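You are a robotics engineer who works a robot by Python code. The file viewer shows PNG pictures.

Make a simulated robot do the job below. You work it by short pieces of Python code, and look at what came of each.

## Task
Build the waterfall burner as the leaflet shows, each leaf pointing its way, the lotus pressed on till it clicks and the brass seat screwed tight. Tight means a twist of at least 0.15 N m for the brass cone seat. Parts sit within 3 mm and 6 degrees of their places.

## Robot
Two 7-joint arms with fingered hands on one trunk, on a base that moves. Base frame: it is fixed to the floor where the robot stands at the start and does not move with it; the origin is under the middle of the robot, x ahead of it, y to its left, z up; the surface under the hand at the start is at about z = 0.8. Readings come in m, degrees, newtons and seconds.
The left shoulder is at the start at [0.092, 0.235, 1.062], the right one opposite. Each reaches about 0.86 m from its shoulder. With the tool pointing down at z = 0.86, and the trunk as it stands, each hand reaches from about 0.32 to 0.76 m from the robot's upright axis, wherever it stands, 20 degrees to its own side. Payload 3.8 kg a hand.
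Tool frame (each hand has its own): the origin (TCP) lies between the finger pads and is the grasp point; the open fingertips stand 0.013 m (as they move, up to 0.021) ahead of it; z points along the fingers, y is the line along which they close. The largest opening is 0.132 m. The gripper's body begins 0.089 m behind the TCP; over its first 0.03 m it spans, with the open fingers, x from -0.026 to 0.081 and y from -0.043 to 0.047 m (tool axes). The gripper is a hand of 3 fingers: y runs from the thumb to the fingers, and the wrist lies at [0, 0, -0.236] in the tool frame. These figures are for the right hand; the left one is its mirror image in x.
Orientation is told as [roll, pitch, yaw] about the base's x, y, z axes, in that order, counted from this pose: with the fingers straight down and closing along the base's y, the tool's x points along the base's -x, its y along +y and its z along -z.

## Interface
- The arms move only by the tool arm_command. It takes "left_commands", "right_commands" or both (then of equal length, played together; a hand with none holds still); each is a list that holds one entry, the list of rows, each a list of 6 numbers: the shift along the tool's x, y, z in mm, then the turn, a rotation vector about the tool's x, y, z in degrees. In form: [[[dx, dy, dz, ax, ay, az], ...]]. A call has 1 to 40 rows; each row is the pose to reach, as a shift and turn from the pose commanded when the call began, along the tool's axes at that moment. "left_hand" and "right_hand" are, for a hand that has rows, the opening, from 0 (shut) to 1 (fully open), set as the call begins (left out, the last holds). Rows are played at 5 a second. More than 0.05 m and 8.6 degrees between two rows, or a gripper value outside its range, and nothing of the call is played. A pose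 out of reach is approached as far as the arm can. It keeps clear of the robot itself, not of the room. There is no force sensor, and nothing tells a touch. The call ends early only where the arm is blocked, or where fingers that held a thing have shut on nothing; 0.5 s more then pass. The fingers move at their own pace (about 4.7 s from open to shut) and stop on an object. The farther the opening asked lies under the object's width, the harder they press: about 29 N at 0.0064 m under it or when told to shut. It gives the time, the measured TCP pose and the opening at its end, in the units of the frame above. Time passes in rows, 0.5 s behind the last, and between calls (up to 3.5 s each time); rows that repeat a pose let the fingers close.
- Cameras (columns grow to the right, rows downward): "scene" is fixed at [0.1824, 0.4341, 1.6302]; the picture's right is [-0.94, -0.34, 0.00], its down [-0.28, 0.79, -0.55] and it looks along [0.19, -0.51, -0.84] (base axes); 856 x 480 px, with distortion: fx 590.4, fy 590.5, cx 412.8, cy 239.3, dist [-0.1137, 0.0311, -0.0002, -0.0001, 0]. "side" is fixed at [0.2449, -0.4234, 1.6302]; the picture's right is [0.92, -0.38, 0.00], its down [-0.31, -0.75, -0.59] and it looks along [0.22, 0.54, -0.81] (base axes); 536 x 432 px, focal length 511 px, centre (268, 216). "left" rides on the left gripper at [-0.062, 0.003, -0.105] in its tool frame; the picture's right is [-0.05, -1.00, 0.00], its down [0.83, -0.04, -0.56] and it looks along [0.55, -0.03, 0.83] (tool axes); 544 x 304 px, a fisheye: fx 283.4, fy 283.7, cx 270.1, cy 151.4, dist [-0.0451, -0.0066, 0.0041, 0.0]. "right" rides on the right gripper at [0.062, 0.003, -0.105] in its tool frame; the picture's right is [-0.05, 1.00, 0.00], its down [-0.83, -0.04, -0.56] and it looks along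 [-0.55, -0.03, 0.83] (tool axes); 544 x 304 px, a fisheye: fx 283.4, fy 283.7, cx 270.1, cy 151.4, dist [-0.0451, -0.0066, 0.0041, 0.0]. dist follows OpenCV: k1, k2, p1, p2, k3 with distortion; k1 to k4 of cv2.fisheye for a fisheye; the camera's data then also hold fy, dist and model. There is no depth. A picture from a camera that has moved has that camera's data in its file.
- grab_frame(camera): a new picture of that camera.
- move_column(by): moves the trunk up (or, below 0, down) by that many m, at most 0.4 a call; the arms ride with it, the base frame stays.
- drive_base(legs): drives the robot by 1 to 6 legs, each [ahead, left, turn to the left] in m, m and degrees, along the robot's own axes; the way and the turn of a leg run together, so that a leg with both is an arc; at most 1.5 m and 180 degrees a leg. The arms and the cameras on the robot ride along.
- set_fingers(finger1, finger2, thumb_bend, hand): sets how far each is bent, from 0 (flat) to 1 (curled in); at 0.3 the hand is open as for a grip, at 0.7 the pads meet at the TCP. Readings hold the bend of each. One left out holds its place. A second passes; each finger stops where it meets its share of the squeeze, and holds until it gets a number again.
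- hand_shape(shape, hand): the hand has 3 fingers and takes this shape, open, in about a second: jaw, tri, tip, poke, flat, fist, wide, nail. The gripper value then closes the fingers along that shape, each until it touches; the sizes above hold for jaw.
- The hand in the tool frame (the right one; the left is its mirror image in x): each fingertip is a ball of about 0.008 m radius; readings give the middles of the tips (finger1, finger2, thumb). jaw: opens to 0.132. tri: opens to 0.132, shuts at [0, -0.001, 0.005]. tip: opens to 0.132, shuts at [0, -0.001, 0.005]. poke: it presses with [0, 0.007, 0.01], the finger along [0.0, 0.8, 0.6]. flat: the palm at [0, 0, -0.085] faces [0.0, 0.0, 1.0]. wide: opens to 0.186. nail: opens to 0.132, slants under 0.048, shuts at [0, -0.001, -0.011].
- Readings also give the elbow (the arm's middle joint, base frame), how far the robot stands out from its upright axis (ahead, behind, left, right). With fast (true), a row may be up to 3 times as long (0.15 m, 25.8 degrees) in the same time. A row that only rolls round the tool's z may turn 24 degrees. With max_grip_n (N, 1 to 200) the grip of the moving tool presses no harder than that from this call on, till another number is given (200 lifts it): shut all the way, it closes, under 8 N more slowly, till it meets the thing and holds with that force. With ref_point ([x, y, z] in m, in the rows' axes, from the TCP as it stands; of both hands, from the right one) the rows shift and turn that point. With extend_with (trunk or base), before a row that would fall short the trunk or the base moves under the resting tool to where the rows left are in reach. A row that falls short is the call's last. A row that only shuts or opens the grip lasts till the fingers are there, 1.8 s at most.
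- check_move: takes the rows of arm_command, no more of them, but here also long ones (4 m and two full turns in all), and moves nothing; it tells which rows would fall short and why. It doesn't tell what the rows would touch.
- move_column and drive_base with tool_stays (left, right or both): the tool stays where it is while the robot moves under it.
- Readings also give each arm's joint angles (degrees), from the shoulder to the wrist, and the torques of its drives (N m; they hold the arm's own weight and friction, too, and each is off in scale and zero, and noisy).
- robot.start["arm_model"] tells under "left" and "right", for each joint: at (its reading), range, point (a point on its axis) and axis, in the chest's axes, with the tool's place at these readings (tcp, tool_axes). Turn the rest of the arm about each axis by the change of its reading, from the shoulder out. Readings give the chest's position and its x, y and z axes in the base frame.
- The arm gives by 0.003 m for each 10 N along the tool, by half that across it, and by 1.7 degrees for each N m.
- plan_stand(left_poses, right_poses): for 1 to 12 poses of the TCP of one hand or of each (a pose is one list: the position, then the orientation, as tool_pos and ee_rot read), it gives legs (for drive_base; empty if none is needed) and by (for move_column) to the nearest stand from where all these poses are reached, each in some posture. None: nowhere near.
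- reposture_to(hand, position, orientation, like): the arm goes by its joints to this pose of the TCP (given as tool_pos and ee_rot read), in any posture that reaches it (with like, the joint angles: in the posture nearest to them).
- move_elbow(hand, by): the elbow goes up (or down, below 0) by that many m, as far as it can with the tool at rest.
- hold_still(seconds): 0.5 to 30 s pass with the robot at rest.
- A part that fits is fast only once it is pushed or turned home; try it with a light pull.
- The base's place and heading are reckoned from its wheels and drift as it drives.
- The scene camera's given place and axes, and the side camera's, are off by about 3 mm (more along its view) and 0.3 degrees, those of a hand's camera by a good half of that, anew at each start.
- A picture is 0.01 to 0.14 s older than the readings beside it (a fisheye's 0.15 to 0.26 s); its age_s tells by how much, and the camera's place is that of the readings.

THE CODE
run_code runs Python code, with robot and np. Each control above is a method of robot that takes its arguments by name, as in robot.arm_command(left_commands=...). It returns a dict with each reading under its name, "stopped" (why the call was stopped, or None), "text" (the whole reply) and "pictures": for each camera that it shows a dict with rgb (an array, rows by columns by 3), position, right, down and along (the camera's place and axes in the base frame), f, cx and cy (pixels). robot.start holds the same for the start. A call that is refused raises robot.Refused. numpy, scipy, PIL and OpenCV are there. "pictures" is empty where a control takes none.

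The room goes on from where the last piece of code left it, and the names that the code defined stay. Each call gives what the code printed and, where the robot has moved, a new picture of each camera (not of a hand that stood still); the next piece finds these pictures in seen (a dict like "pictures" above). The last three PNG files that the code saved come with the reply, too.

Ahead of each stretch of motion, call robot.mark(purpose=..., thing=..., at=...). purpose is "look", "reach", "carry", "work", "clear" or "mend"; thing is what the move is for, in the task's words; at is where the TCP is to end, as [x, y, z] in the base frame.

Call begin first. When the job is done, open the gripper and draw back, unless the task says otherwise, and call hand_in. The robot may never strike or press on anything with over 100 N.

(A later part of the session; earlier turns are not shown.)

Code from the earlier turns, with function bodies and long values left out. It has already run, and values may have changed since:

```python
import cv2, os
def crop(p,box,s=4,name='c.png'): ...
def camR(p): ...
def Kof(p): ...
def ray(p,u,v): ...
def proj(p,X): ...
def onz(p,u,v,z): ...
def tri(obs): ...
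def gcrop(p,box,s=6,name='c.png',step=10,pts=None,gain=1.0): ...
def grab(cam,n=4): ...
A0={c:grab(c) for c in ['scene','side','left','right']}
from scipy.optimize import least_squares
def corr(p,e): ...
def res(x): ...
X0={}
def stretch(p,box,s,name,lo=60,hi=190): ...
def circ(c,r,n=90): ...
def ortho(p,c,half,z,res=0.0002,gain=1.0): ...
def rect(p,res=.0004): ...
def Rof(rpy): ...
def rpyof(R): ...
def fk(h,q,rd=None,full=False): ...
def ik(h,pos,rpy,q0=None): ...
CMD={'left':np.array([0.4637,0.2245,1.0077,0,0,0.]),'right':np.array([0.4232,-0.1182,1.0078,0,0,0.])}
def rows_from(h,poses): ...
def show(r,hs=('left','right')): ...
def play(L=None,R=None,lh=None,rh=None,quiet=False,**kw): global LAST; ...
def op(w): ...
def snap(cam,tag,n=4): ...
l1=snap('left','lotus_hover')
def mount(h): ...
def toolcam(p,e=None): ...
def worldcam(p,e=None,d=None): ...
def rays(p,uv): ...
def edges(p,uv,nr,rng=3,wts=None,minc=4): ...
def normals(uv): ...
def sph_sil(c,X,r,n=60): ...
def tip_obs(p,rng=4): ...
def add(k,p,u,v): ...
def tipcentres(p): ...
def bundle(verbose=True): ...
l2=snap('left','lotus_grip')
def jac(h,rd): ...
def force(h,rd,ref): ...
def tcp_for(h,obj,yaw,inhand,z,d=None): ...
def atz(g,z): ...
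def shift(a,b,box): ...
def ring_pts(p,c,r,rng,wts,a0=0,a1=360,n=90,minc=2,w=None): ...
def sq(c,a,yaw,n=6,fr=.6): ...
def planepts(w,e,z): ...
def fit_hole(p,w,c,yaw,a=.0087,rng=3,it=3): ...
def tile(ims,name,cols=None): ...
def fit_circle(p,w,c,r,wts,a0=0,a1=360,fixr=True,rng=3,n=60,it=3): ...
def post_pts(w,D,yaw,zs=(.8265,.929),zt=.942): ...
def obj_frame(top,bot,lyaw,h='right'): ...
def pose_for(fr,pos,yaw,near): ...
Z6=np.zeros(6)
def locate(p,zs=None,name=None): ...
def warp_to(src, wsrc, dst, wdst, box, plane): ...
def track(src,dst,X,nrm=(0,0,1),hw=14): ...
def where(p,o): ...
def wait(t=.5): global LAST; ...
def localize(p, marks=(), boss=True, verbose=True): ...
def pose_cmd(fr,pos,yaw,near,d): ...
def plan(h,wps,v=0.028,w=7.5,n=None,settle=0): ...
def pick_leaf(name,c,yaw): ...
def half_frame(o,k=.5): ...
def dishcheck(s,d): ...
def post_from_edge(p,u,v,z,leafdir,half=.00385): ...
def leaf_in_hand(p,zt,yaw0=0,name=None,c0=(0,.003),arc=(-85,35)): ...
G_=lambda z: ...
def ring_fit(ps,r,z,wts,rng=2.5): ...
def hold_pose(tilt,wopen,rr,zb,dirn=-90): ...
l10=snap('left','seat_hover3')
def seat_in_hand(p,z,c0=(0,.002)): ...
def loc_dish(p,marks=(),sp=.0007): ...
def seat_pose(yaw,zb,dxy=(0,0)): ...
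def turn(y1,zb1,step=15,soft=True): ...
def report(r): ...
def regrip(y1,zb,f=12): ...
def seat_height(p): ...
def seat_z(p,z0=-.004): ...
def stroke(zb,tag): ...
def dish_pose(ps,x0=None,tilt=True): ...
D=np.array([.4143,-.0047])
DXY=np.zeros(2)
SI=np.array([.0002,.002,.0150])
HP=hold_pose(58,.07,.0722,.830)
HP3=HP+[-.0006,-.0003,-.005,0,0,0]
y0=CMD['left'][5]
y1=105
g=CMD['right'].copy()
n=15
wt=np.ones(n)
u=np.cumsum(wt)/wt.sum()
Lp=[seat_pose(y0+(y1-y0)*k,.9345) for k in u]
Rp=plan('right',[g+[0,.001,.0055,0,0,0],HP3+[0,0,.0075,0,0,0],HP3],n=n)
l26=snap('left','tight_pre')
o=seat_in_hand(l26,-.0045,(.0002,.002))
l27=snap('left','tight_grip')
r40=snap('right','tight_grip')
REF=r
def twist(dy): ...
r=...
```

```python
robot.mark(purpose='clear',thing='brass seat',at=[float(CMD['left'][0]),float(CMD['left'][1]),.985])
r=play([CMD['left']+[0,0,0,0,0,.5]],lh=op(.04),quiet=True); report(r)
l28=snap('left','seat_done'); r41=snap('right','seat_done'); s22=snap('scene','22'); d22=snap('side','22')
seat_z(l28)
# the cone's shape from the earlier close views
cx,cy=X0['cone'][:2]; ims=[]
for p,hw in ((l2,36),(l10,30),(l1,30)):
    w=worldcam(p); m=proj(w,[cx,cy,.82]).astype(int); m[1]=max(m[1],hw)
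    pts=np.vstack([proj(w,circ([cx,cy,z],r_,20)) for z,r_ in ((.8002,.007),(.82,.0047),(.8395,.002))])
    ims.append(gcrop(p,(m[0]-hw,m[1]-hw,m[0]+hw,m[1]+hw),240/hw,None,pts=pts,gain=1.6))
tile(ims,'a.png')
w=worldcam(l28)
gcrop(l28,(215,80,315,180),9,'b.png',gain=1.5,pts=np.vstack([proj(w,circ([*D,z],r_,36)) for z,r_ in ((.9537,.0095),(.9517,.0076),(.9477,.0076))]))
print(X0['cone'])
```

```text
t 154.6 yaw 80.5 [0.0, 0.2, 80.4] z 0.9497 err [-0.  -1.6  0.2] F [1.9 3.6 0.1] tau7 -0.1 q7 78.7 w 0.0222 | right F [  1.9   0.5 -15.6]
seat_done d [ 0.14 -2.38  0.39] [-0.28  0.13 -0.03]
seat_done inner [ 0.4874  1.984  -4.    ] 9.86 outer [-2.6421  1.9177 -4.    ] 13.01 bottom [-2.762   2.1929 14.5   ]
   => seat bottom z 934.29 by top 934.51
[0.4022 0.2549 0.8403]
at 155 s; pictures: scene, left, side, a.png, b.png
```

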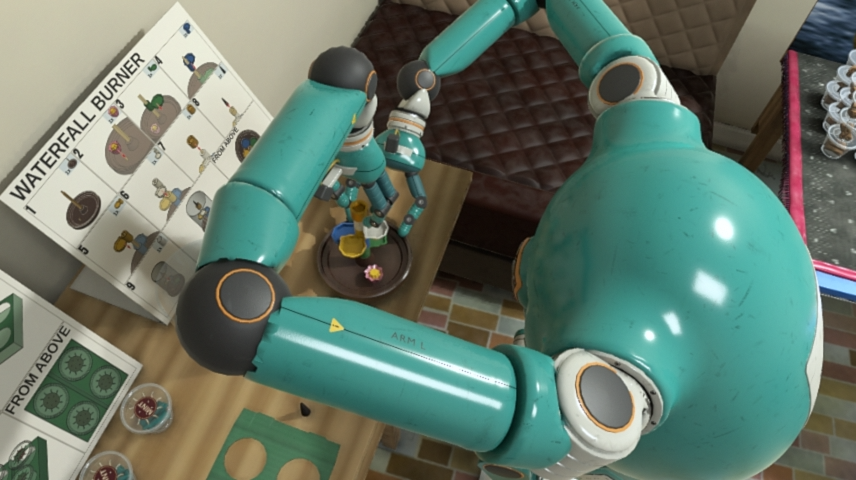

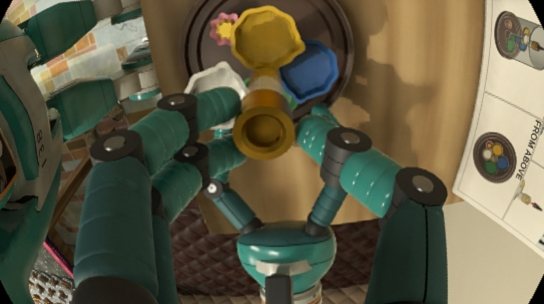

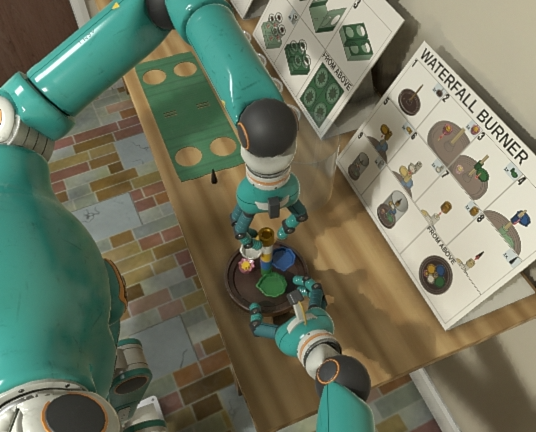

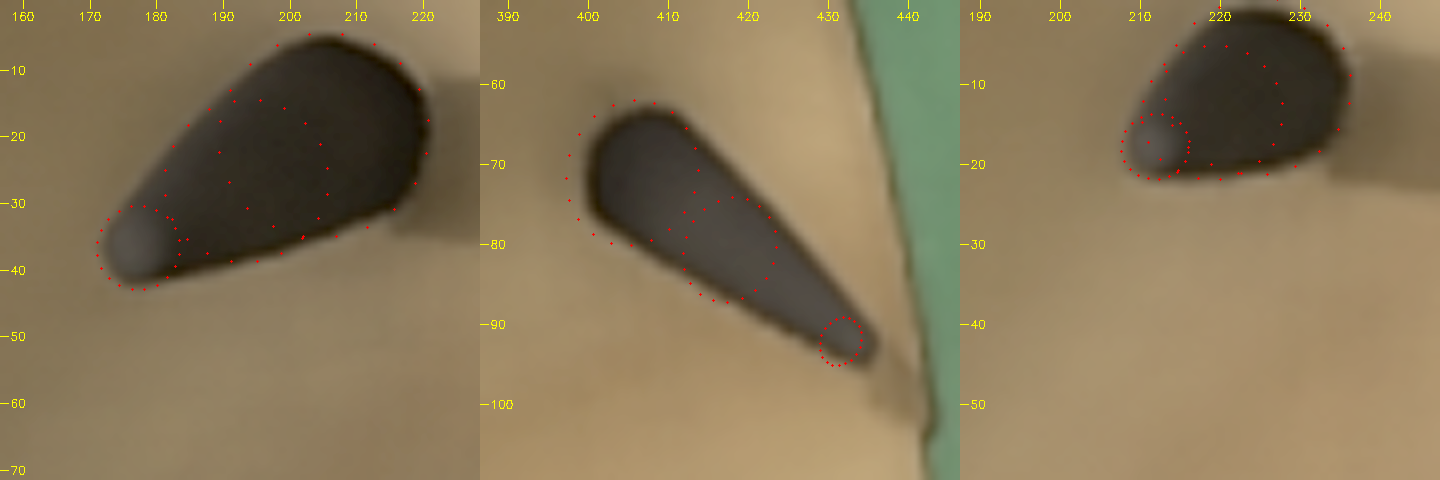

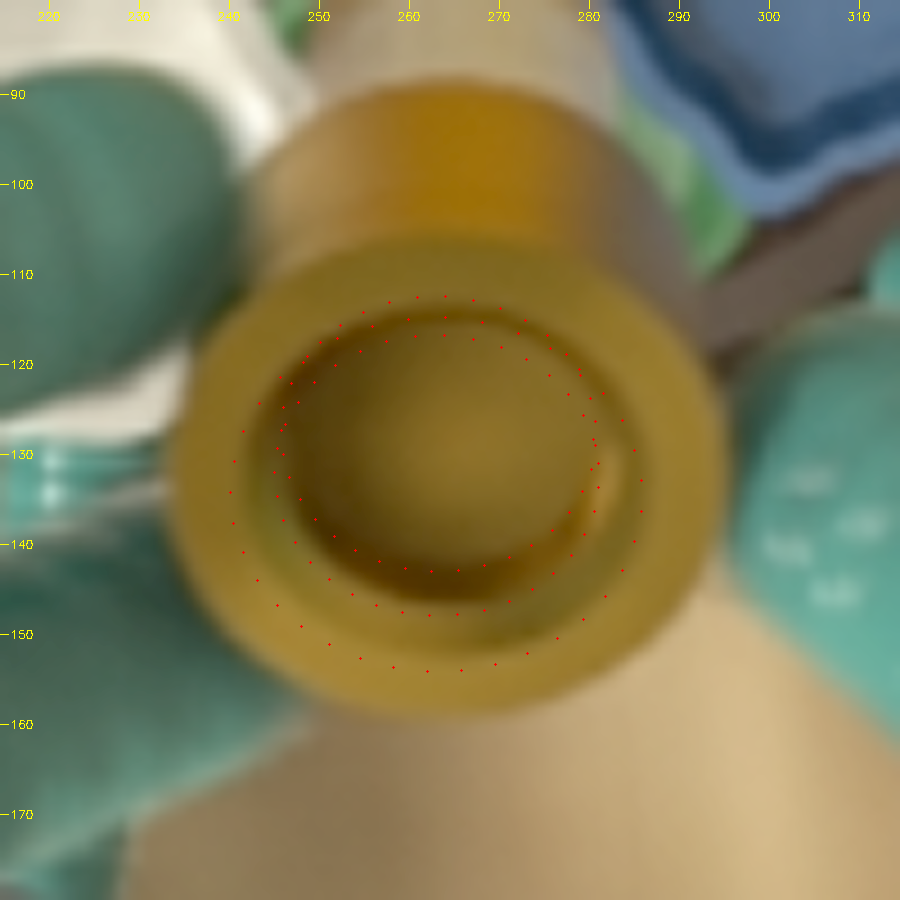

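```python
r=play([CMD['left']],lh=op(.032),quiet=True); report(r)
l29=snap('left','seat_free'); 
CI=np.array([.006,-.0004])
h=tcp_for('left',X0['cone'],80,CI,.868,Z6); g=CMD['left'].copy(); gr=CMD['right'].copy()
robot.mark(purpose='reach',thing='incense cone',at=[float(h[0]),float(h[1]),.817])
Lp=plan('left',[g+[0,.002,.026,0,0,0],[.412,.075,.98,0,0,80],[.405,.21,.92,0,0,80],h],settle=1)
Rp=plan('right',[gr+[0,-.004,.02,0,0,0],gr+[0,-.06,.075,0,0,0],gr+[0,-.10,.185,0,0,0]],n=len(Lp)-1)
ck=robot.check_move(left_commands=[rows_from('left',Lp)],right_commands=[rows_from('right',Rp+Rp[-1:])])['text']; print(ck); assert ck.startswith('every row')
r=play(Lp,Rp)
l30=snap('left','cone_hover'); r42=snap('right','back'); s23=snap('scene','23'); d23=snap('side','23')
x=dish_pose([s23,d23],[*D,0,0,0],tilt=False)
w=worldcam(l30,d=Z6); pts=np.vstack([proj(w,circ([cx,cy,z],r_,20)) for z,r_ in ((.8002,.0067),(.8395,.0018))])
gcrop(l30,(230,70,310,150),9,'a.png',pts=pts,gain=1.6)
gcrop(r42,(200,0,350,170),6,'b.png',gain=1.3)
```

```text
t 155.7 yaw 80.5 [0.0, 0.1, 80.4] z 0.9503 err [ 1.3 -0.6  0.8] F [-0.1  0.5  0.1] tau7 -0.01 q7 78.6 w 0.0317 | right F [  2.2   0.4 -15. ]
every row is in reach
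left fingertips at the last pose, as now bent (base frame): [[0.381, 0.276, 0.862], [0.377, 0.253, 0.863], [0.428, 0.256, 0.864]]
right fingertips at the last pose, as now bent (base frame): [[0.454, -0.15, 1.03], [0.458, -0.162, 1.01], [0.37, -0.163, 1.01]]
t 159.7 stopped None
left cmd [ 0.4029  0.2609  0.868   0.      0.     80.    ] | err mm [-0.2 -1.6  1.2] rot [0.0, -0.3, 80.0] w 0.0325
   q [123.8, 92.6, -90.7, 130.5, -78.4, 79.8, 52.8] tau [10.75, 0.93, 4.63, -0.57, -0.06, 0.02, 0.03]
   tips [[-0.0124, 0.0241, 0.0053], [0.0115, 0.0237, 0.0062], [-0.0003, -0.0247, 0.0043]] [0.6, 0.6, 0.6]
right cmd [  0.4134  -0.1629   1.0175  12.3345  57.1501 -75.4104] | err mm [ 1.  -1.1  0.2] rot [12.3, 57.3, -75.4] w 0.0698
   q [84.5, 105.3, -46.7, 120.5, 156.7, -55.6, 16.6] tau [6.54, 6.83, 6.78, -0.71, 0.54, 0.32, 0.09]
   tips [[0.0114, 0.0418, 0.0052], [-0.0116, 0.0435, 0.0055], [-0.0001, -0.0439, 0.0044]] [0.49, 0.49, 0.49]
dish at [ 0.4146 -0.0042] dz -0.0 tilt [-0. -0.]
at 160 s; pictures: scene, right, left, side, a.png, b.png
```

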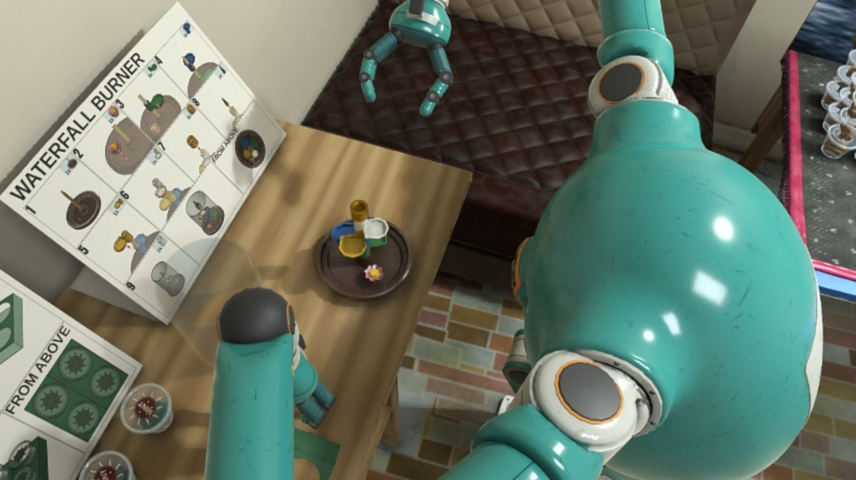

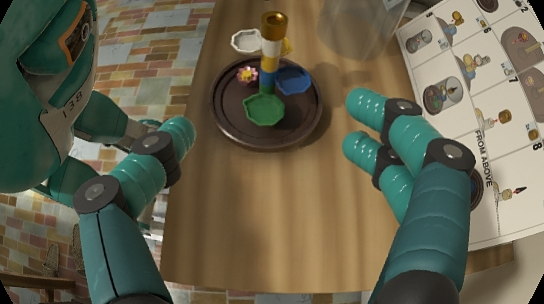

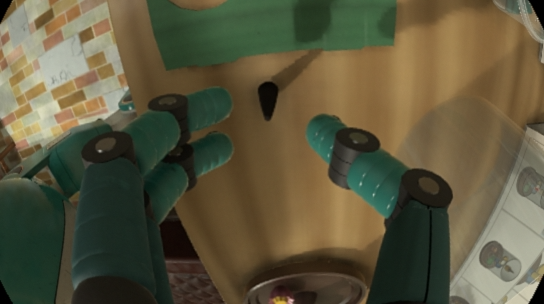

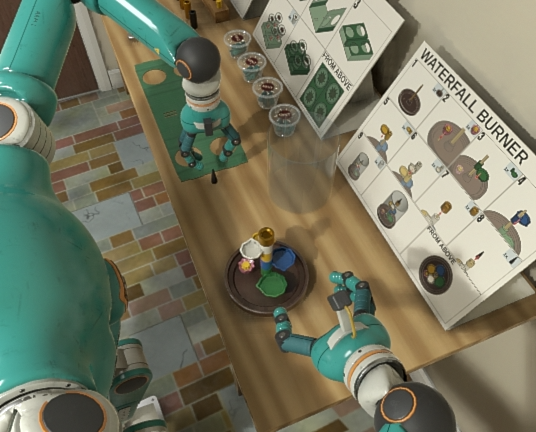

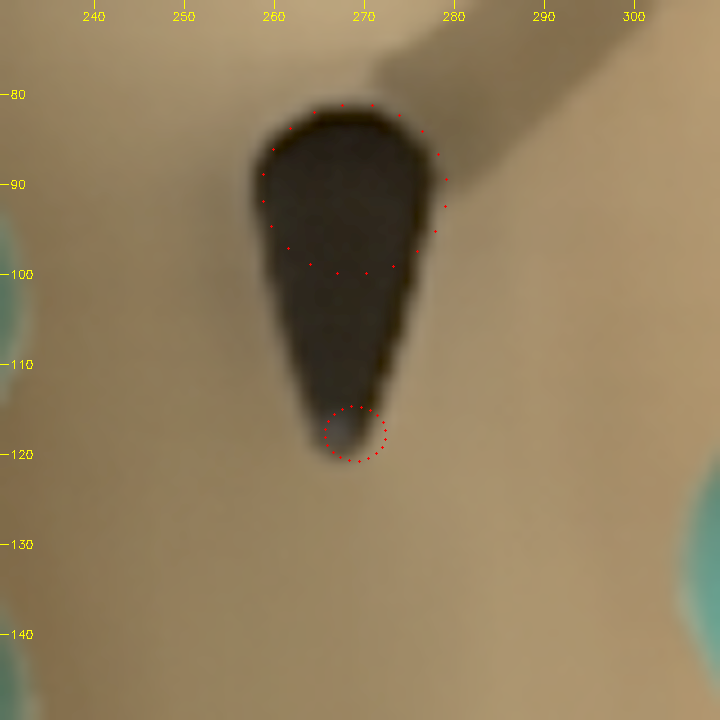

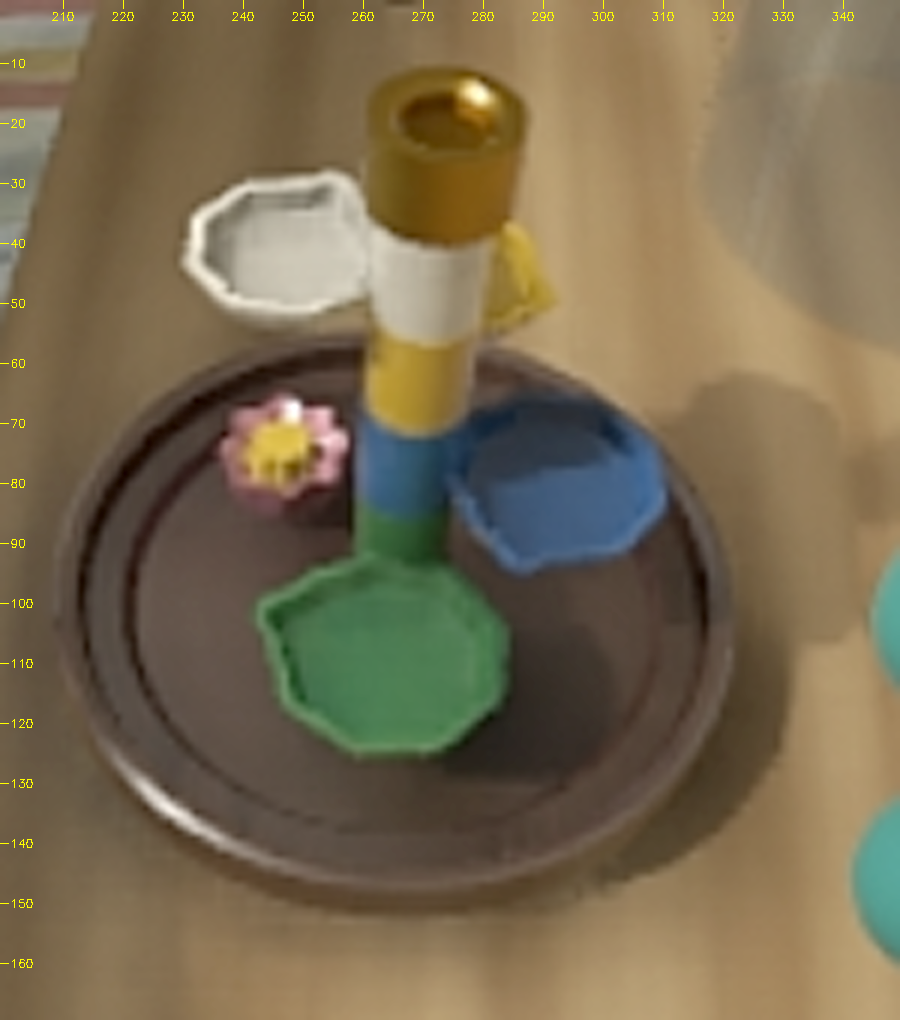

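```python
def cone_fit(p,w,base,tip,it=3):
    # base and tip centres (their heights fixed) from the outline
    base=np.array(base,float); tip=np.array(tip,float); rb,rt=.00655,.0017
    for i in range(it):
        pts=[]; 
        def outline(base,tip):
            uv=np.vstack([proj(w,circ(base,rb,60)),proj(w,circ(tip,rt,60))]).astype(np.float32); return cv2.convexHull(uv)[:,0].astype(float)
        H=outline(base,tip); H=np.vstack([H,H[:1]]); L=np.r_[0,np.cumsum(np.linalg.norm(np.diff(H,axis=0),axis=1))]; t=np.linspace(0,L[-1],70); uv=np.c_[np.interp(t,L,H[:,0]),np.interp(t,L,H[:,1])]
        nr=normals(uv); nr*=np.sign(((uv-uv.mean(0))*nr).sum(1))[:,None]; e,ok=edges(p,uv,nr,4 if i==0 else 2,[.33]*3,4); e=e[ok]
        def f(x):
            H=outline(np.r_[x[:2],base[2]],np.r_[x[2:],tip[2]]).astype(np.float32); return np.array([cv2.pointPolygonTest(H,(float(a),float(b)),True) for a,b in e])/.3
        x0=np.r_[base[:2],tip[:2]]; s=least_squares(lambda y:f(x0+(y-1)*.001),np.ones(4),diff_step=.03,loss='cauchy'); x=x0+(s.x-1)*.001; base[:2]=x[:2]; tip[:2]=x[2:]
    return base,tip,e
b,t,e=cone_fit(l30,worldcam(l30,d=Z6),[cx,cy,.8002],[cx,cy,.8395]); print(b,t)
g=tcp_for('left',(b+t)[:2]/2*.7+.3*np.array([cx,cy]),80,CI,.817,Z6)
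r=play(plan('left',[g],v=.016),lh=op(.02))
l31=snap('left','cone_pre'); b,t,e=cone_fit(l31,toolcam(l31),[*CI,.0168],[*CI,.0168-.0393]); print(b*1000,t*1000)
gcrop(l31,(200,80,340,210),7,'a.png',pts=e,gain=1.5)
```

```text
[0.4015 0.2551 0.8002] [0.4014 0.2549 0.8395]
t 161.2 stopped None
left cmd [ 0.4023  0.2609  0.817   0.      0.     80.    ] | err mm [ 0.5 -0.  -0.1] rot [0.0, -0.2, 80.0] w 0.02
   q [116.9, 90.4, -93.1, 130.8, -86.0, 73.8, 54.6] tau [9.74, 3.04, 4.45, 0.08, -0.03, 0.04, 0.02]
   tips [[-0.0112, 0.0175, 0.0045], [0.0126, 0.0181, 0.0052], [0.0004, -0.0188, 0.0036]] [0.64, 0.64, 0.64]
[ 4.9955  0.7721 16.8   ] [ 11.5562   1.0629 -22.5   ]
at 161 s; pictures: scene, left, side, a.png
```

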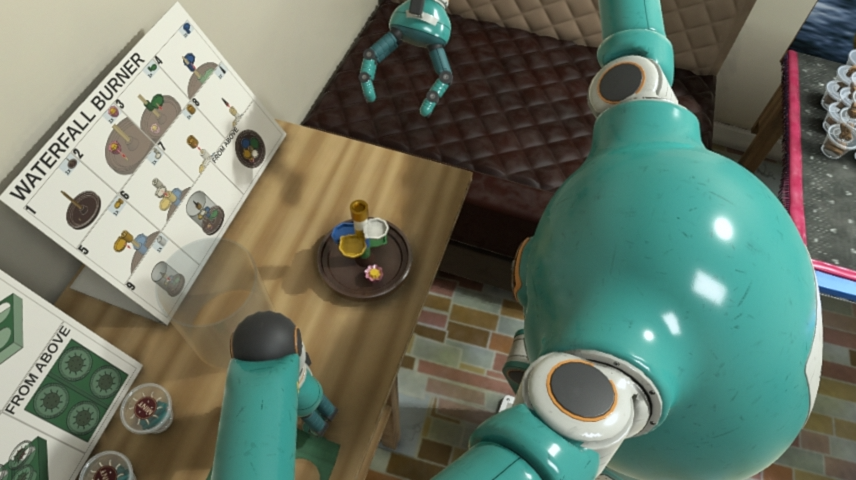

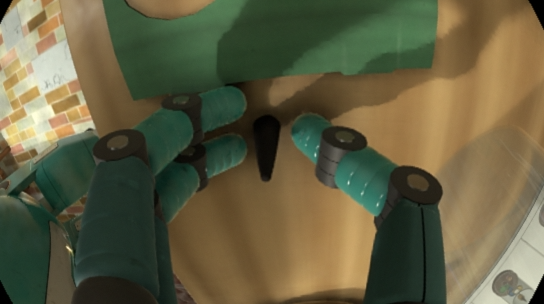

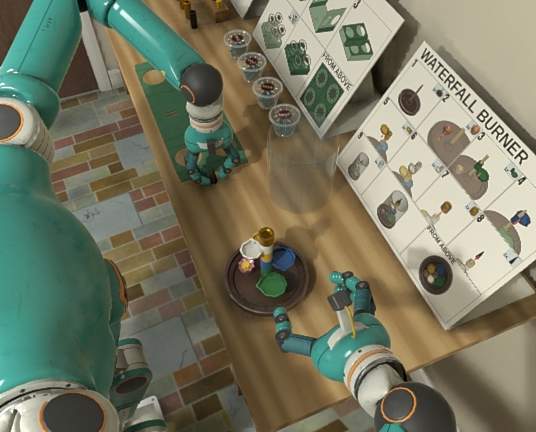

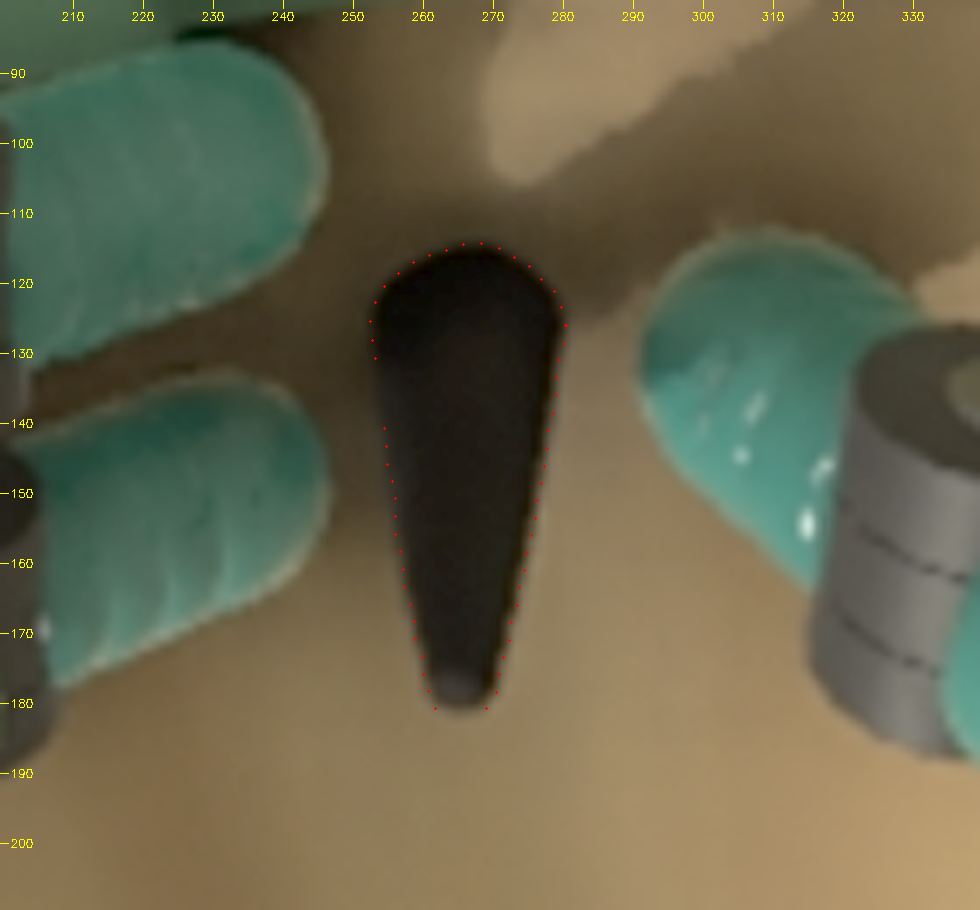

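```python
print(onz(toolcam(l31),265.3,177.3,-.0225)*1000)
g=CMD['left'].copy(); g[:3]+=Rof(g[3:])@[-.0009,.0007,0]
r=play([g]*4,lh=op(.0046),max_grip_n=4)
l32=snap('left','cone_grip')
def cone_in_hand(p,zb=.0168):
    tc=toolcam(p); im=p['rgbf'].mean(2); m=((p['rgbf'].max(2)<32)).astype(np.uint8); m[:150]=0; m[200:]=0; m[:,:245]=0; m[:,292:]=0
    n,lab,st,_=cv2.connectedComponentsWithStats(m); k=1+st[1:,4].argmax(); vs,us=np.nonzero(lab==k); vt=vs.max()-3.7; ut=us[vs>=vs.max()-6].mean()
    t=onz(tc,ut,vt,zb-.0393); b,_,e=fit_circle(p,tc,[.006,0,zb],.0066,[.33]*3,110,250,rng=4)
    print(p['tag'],'base',b*1000,'tip',t*1000); return t,b,0,gcrop(p,(200,80,340,210),6,None,pts=np.vstack([e,[[ut,vt]]]),gain=1.5)
tile([cone_in_hand(l31)[3],cone_in_hand(l32)[3]],'a.png')
```

```text
[  5.1148   1.0865 -22.5   ]
t 162.5 stopped None
left cmd [ 0.4018  0.2619  0.817   0.      0.     80.    ] | err mm [ 1.6 -0.7  1.6] rot [0.0, -0.2, 80.0] w 0.0062
   q [116.9, 90.6, -93.1, 130.9, -86.0, 73.8, 54.5] tau [10.21, 2.66, 4.32, -0.07, 0.02, 0.09, -0.02]
   tips [[-0.0111, 0.009, 0.0033], [0.0125, 0.0123, 0.005], [0.0, -0.0101, 0.0037]] [0.7, 0.68, 0.68]
cone_pre base [ 5.0138  0.9242 16.8   ] tip [  4.1441   0.9107 -22.5   ]
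cone_grip base [ 6.3929  1.8367 16.8   ] tip [  7.0336   0.236  -22.5   ]
at 162 s; pictures: scene, left, side, a.png
```

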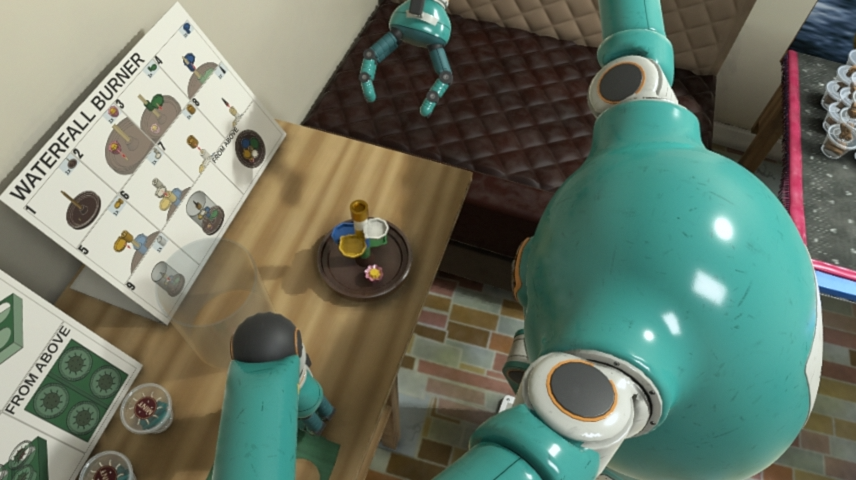

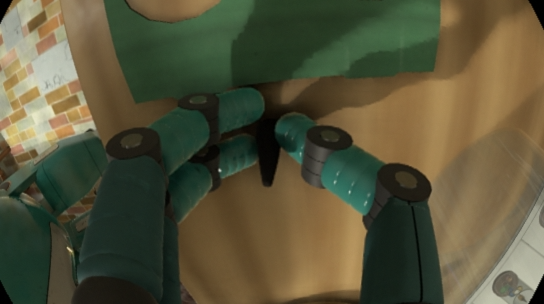

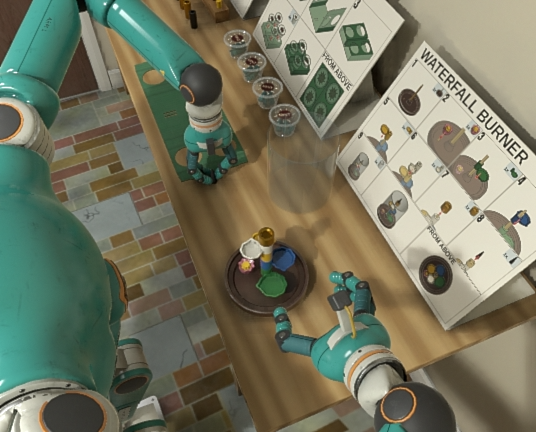

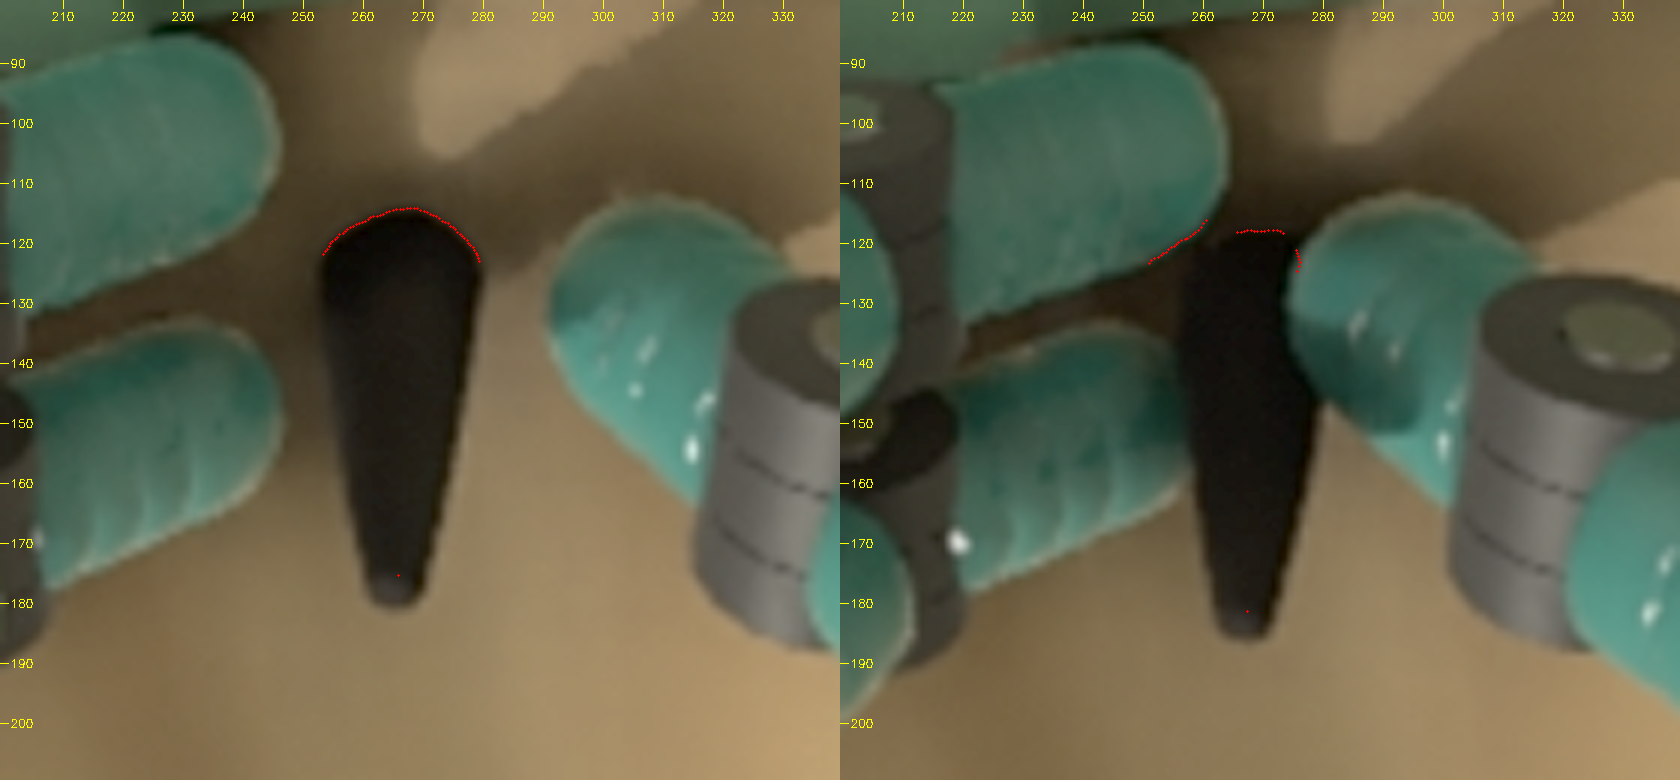

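```python
D=np.array([.4145,-.0045])
CI=np.array([.0070,-.0002])
h=tcp_for('left',D,80,CI,.953+.0168+.007,np.array([0,-.0003,0]))
robot.mark(purpose='carry',thing='incense cone',at=[float(h[0]),float(h[1]),.966])
g=CMD['left'].copy()
r=play([g+[0,0,z,0,0,0] for z in (.003,.010,.02)],quiet=True)
l33=snap('left','cone_lift'); sh=shift(l32,l33,(258,160,279,191)); print(sh,r['left_width'])
assert np.hypot(*sh[:2])<4 and sh[2]>.8
r=play(plan('left',[[.404,.225,.90,0,0,80],[.411,.09,.982,0,0,80],h],settle=1))
l34=snap('left','cone_over'); r43=snap('right','cone_over'); s24=snap('scene','24'); d24=snap('side','24')
print(shift(l32,l34,(258,160,279,191)))
loc_dish(l34,[],.001); w=worldcam(l34)
tile([gcrop(l34,(215,80,320,200),7,None,gain=1.5,pts=np.vstack([proj(w,circ([*D,z],r_,36)) for z,r_ in ((.953,.0095),(.953,.0132))])),gcrop(r43,(240,0,315,60),10,None,gain=1.4)],'a.png')
```

```text
[-3.53  0.9   0.97] 0.0064
t 167.0 stopped None
left cmd [ 0.4155  0.0027  0.9768  0.      0.     80.    ] | err mm [-1.3 -1.1  0. ] rot [-0.3, 0.2, 79.9] w 0.0041
   q [140.8, 48.0, -82.8, 105.6, -64.1, 87.0, 77.0] tau [14.4, 3.83, 4.8, -1.77, 0.01, 0.04, -0.03]
   tips [[-0.0122, 0.0094, 0.0048], [0.0119, 0.0115, 0.0052], [0.0001, -0.0108, 0.004]] [0.7, 0.68, 0.69]
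[ 1.55 -1.63  0.97]
cone_over d [ 0.2  -2.01  0.12] [-0.17 -0.1  -0.  ]
at 167 s; pictures: scene, left, side, a.png
```

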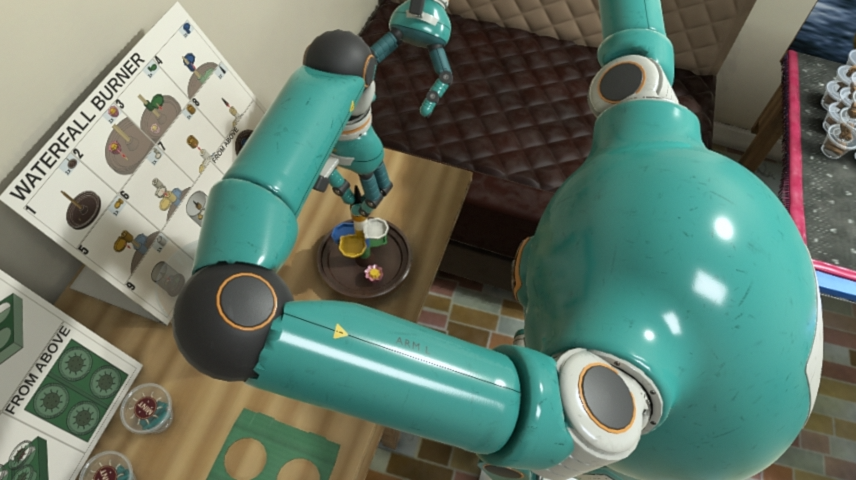

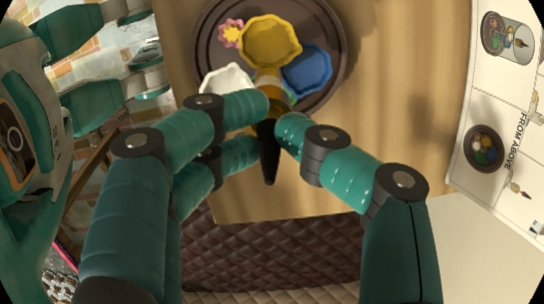

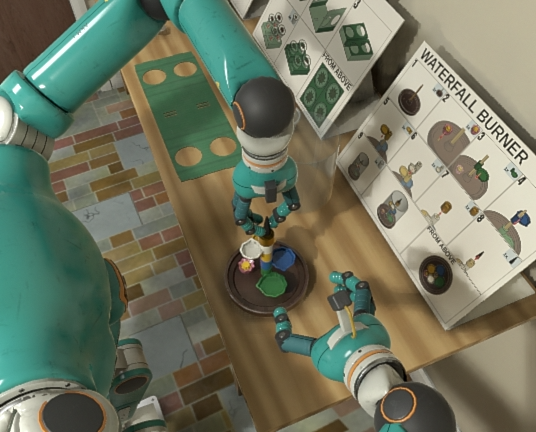

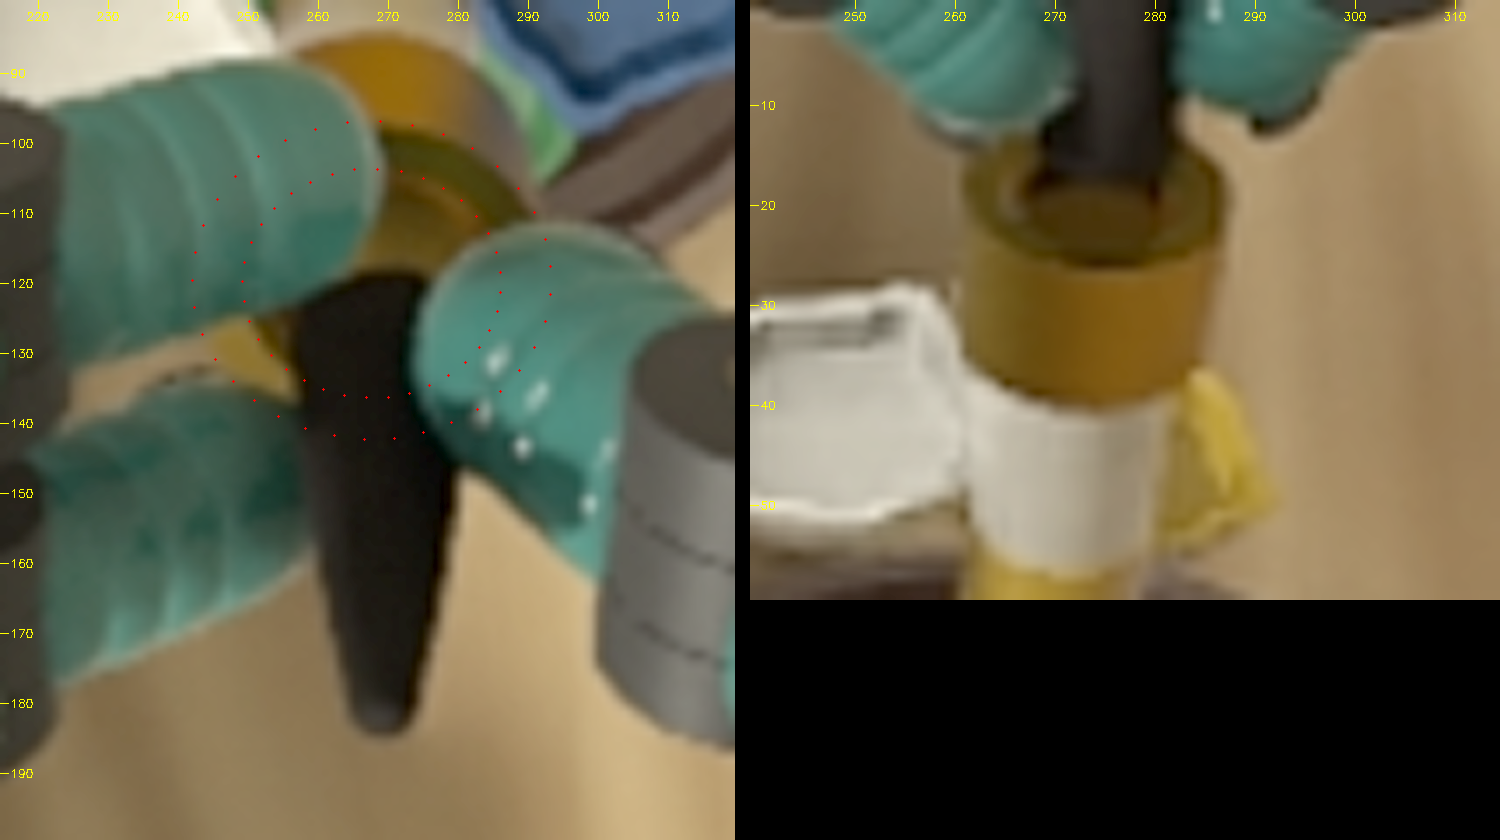

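```python
g=CMD['left']+[-.0003,.0007,0,0,0,0]
r=play([atz(g,z) for z in (.9755,.973,.9705,.9685,.9672,.9668,.9668)])
print(force('left',r,l34['rd']))
l35=snap('left','cone_in'); r44=snap('right','cone_in'); print(shift(l34,l35,(258,160,279,191)))
tile([gcrop(l35,(215,80,320,200),7,None,gain=1.7),gcrop(r44,(240,0,315,60),10,None,gain=1.5)],'a.png')
```

```text
t 168.5 stopped None
left cmd [ 0.4152  0.0034  0.9668  0.      0.     80.    ] | err mm [-0.1 -0.6  1. ] rot [-0.3, 0.2, 79.9] w 0.0036
   q [140.0, 48.0, -83.1, 106.5, -65.0, 86.1, 77.4] tau [13.98, 2.64, 4.41, -1.5, 0.0, -0.01, -0.01]
   tips [[-0.0118, 0.0097, 0.005], [0.0126, 0.0112, 0.0062], [0.0001, -0.0108, 0.004]] [0.69, 0.68, 0.69]
(array([-0. , -0.3, -1.9]), array([-0.42, -1.19, -0.39,  0.27, -0.01, -0.05,  0.02]))
[-3.45 -2.42  0.98]
at 169 s; pictures: scene, left, side, a.png
```

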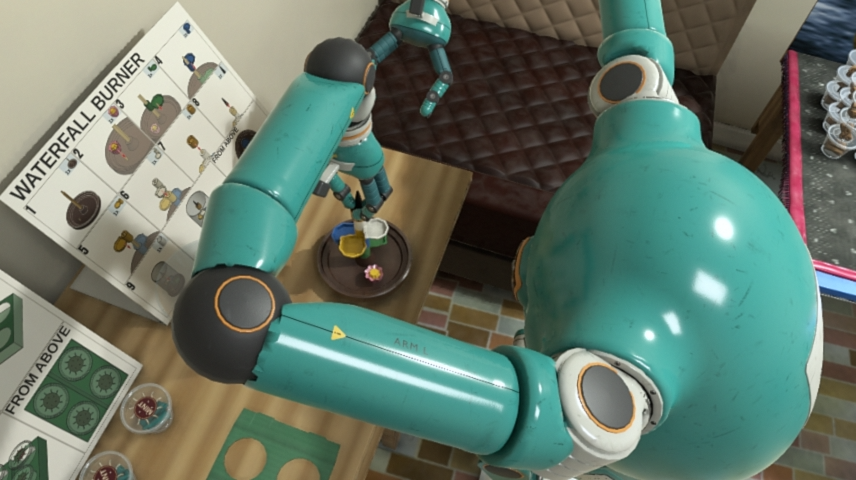

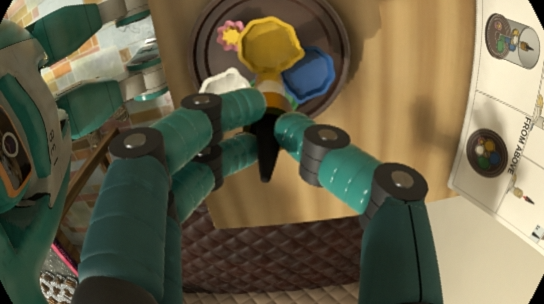

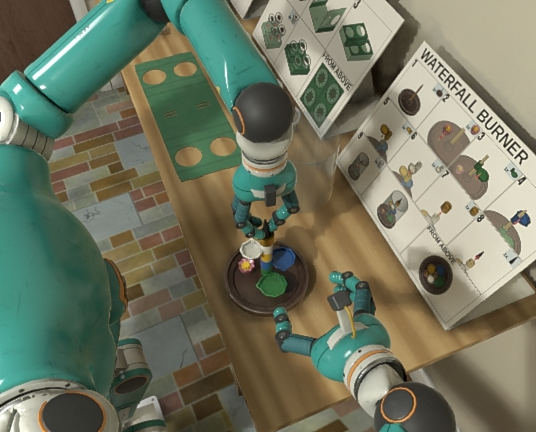

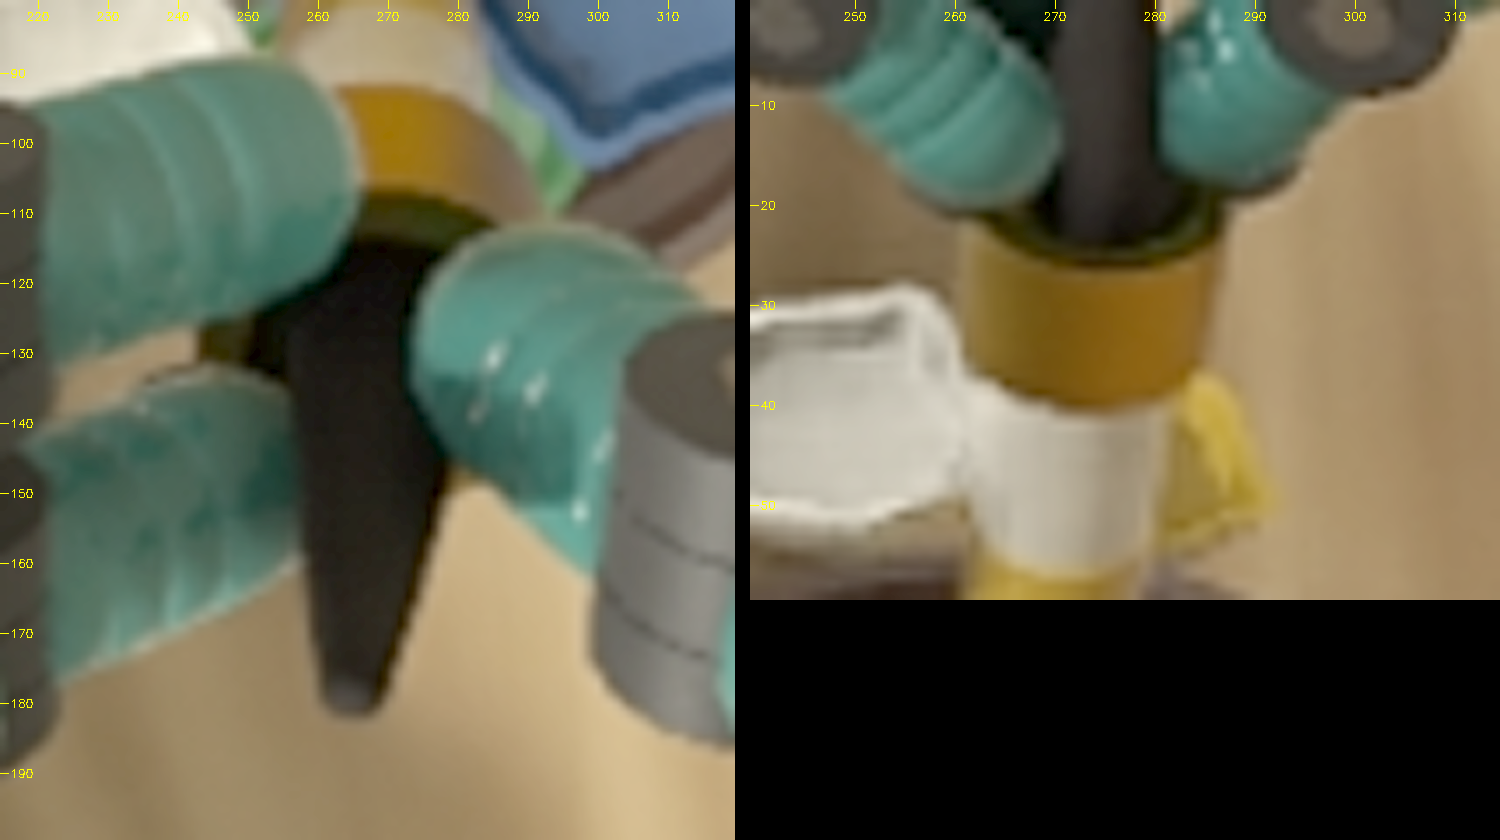

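```python
robot.mark(purpose='clear',thing='incense cone',at=[float(CMD['left'][0]),float(CMD['left'][1]),1.0])
r=play([CMD['left']],lh=op(.035))
l36=snap('left','cone_free'); r45=snap('right','cone_free'); s25=snap('scene','25'); d25=snap('side','25')
loc_dish(l36,[],.001); w=worldcam(l36)
tile([gcrop(l36,(215,80,320,200),7,None,gain=1.6,pts=np.vstack([proj(w,circ([*D,z],r_,24)) for z,r_ in ((.953,.0132),(.9863,.0017),(.947,.0066))])),gcrop(r45,(240,0,315,60),10,None,gain=1.5)],'a.png')
# the glass
def gl_pts(w,G,n=90): return np.vstack([proj(w,circ([G[0],G[1],z],G[2],n)) for z in (.8002,G[3])])
G=np.array([.5612,.1732,.0676,.9506])
ims=[]
for p,box,s_ in ((d23,(255,100,355,225),5),(l1,(170,145,410,304),4),(l10,(280,170,420,304),5),(l30,(400,80,544,280),3)):
    im=np.clip((p['rgbf']-60)/130*255,0,255).astype(np.uint8); ims.append(gcrop(im,box,s_,None,pts=gl_pts(worldcam(p),G),step=20))
tile(ims,'b.png',2)
# finger joints at full opening, from the start picture
t=toolcam(A0['right'])
for nm,(u,v),x in (('f1 distal',(439,109),.0215),('f1 middle',(457,153),.0225),('th distal',(111.5,145),.010),('th middle',(97,195),.011)):
    o_,d_=ray(t,u,v); print(nm,(o_+d_*(x-o_[0])/d_[0])*1000)
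```

```text
t 169.8 stopped None
left cmd [ 0.4152  0.0034  0.9668  0.      0.     80.    ] | err mm [ 0.2 -1.3  1.8] rot [-0.2, 0.2, 79.9] w 0.0365
   q [139.9, 48.0, -83.2, 106.5, -65.1, 86.1, 77.4] tau [15.22, 3.34, 4.92, -1.87, -0.01, 0.07, -0.03]
   tips [[-0.0119, 0.0251, 0.0047], [0.0115, 0.0264, 0.0048], [0.0007, -0.0269, 0.0034]] [0.6, 0.59, 0.59]
cone_free d [ 0.19 -2.    0.4 ] [-0.2  -0.04  0.01]
f1 distal [ 21.5     66.8203 -20.4827]
f1 middle [ 22.5     55.3469 -51.484 ]
th distal [ 10.     -67.4606 -18.4278]
th middle [ 11.     -56.3259 -51.0372]
at 170 s; pictures: scene, left, side, a.png, b.png
```

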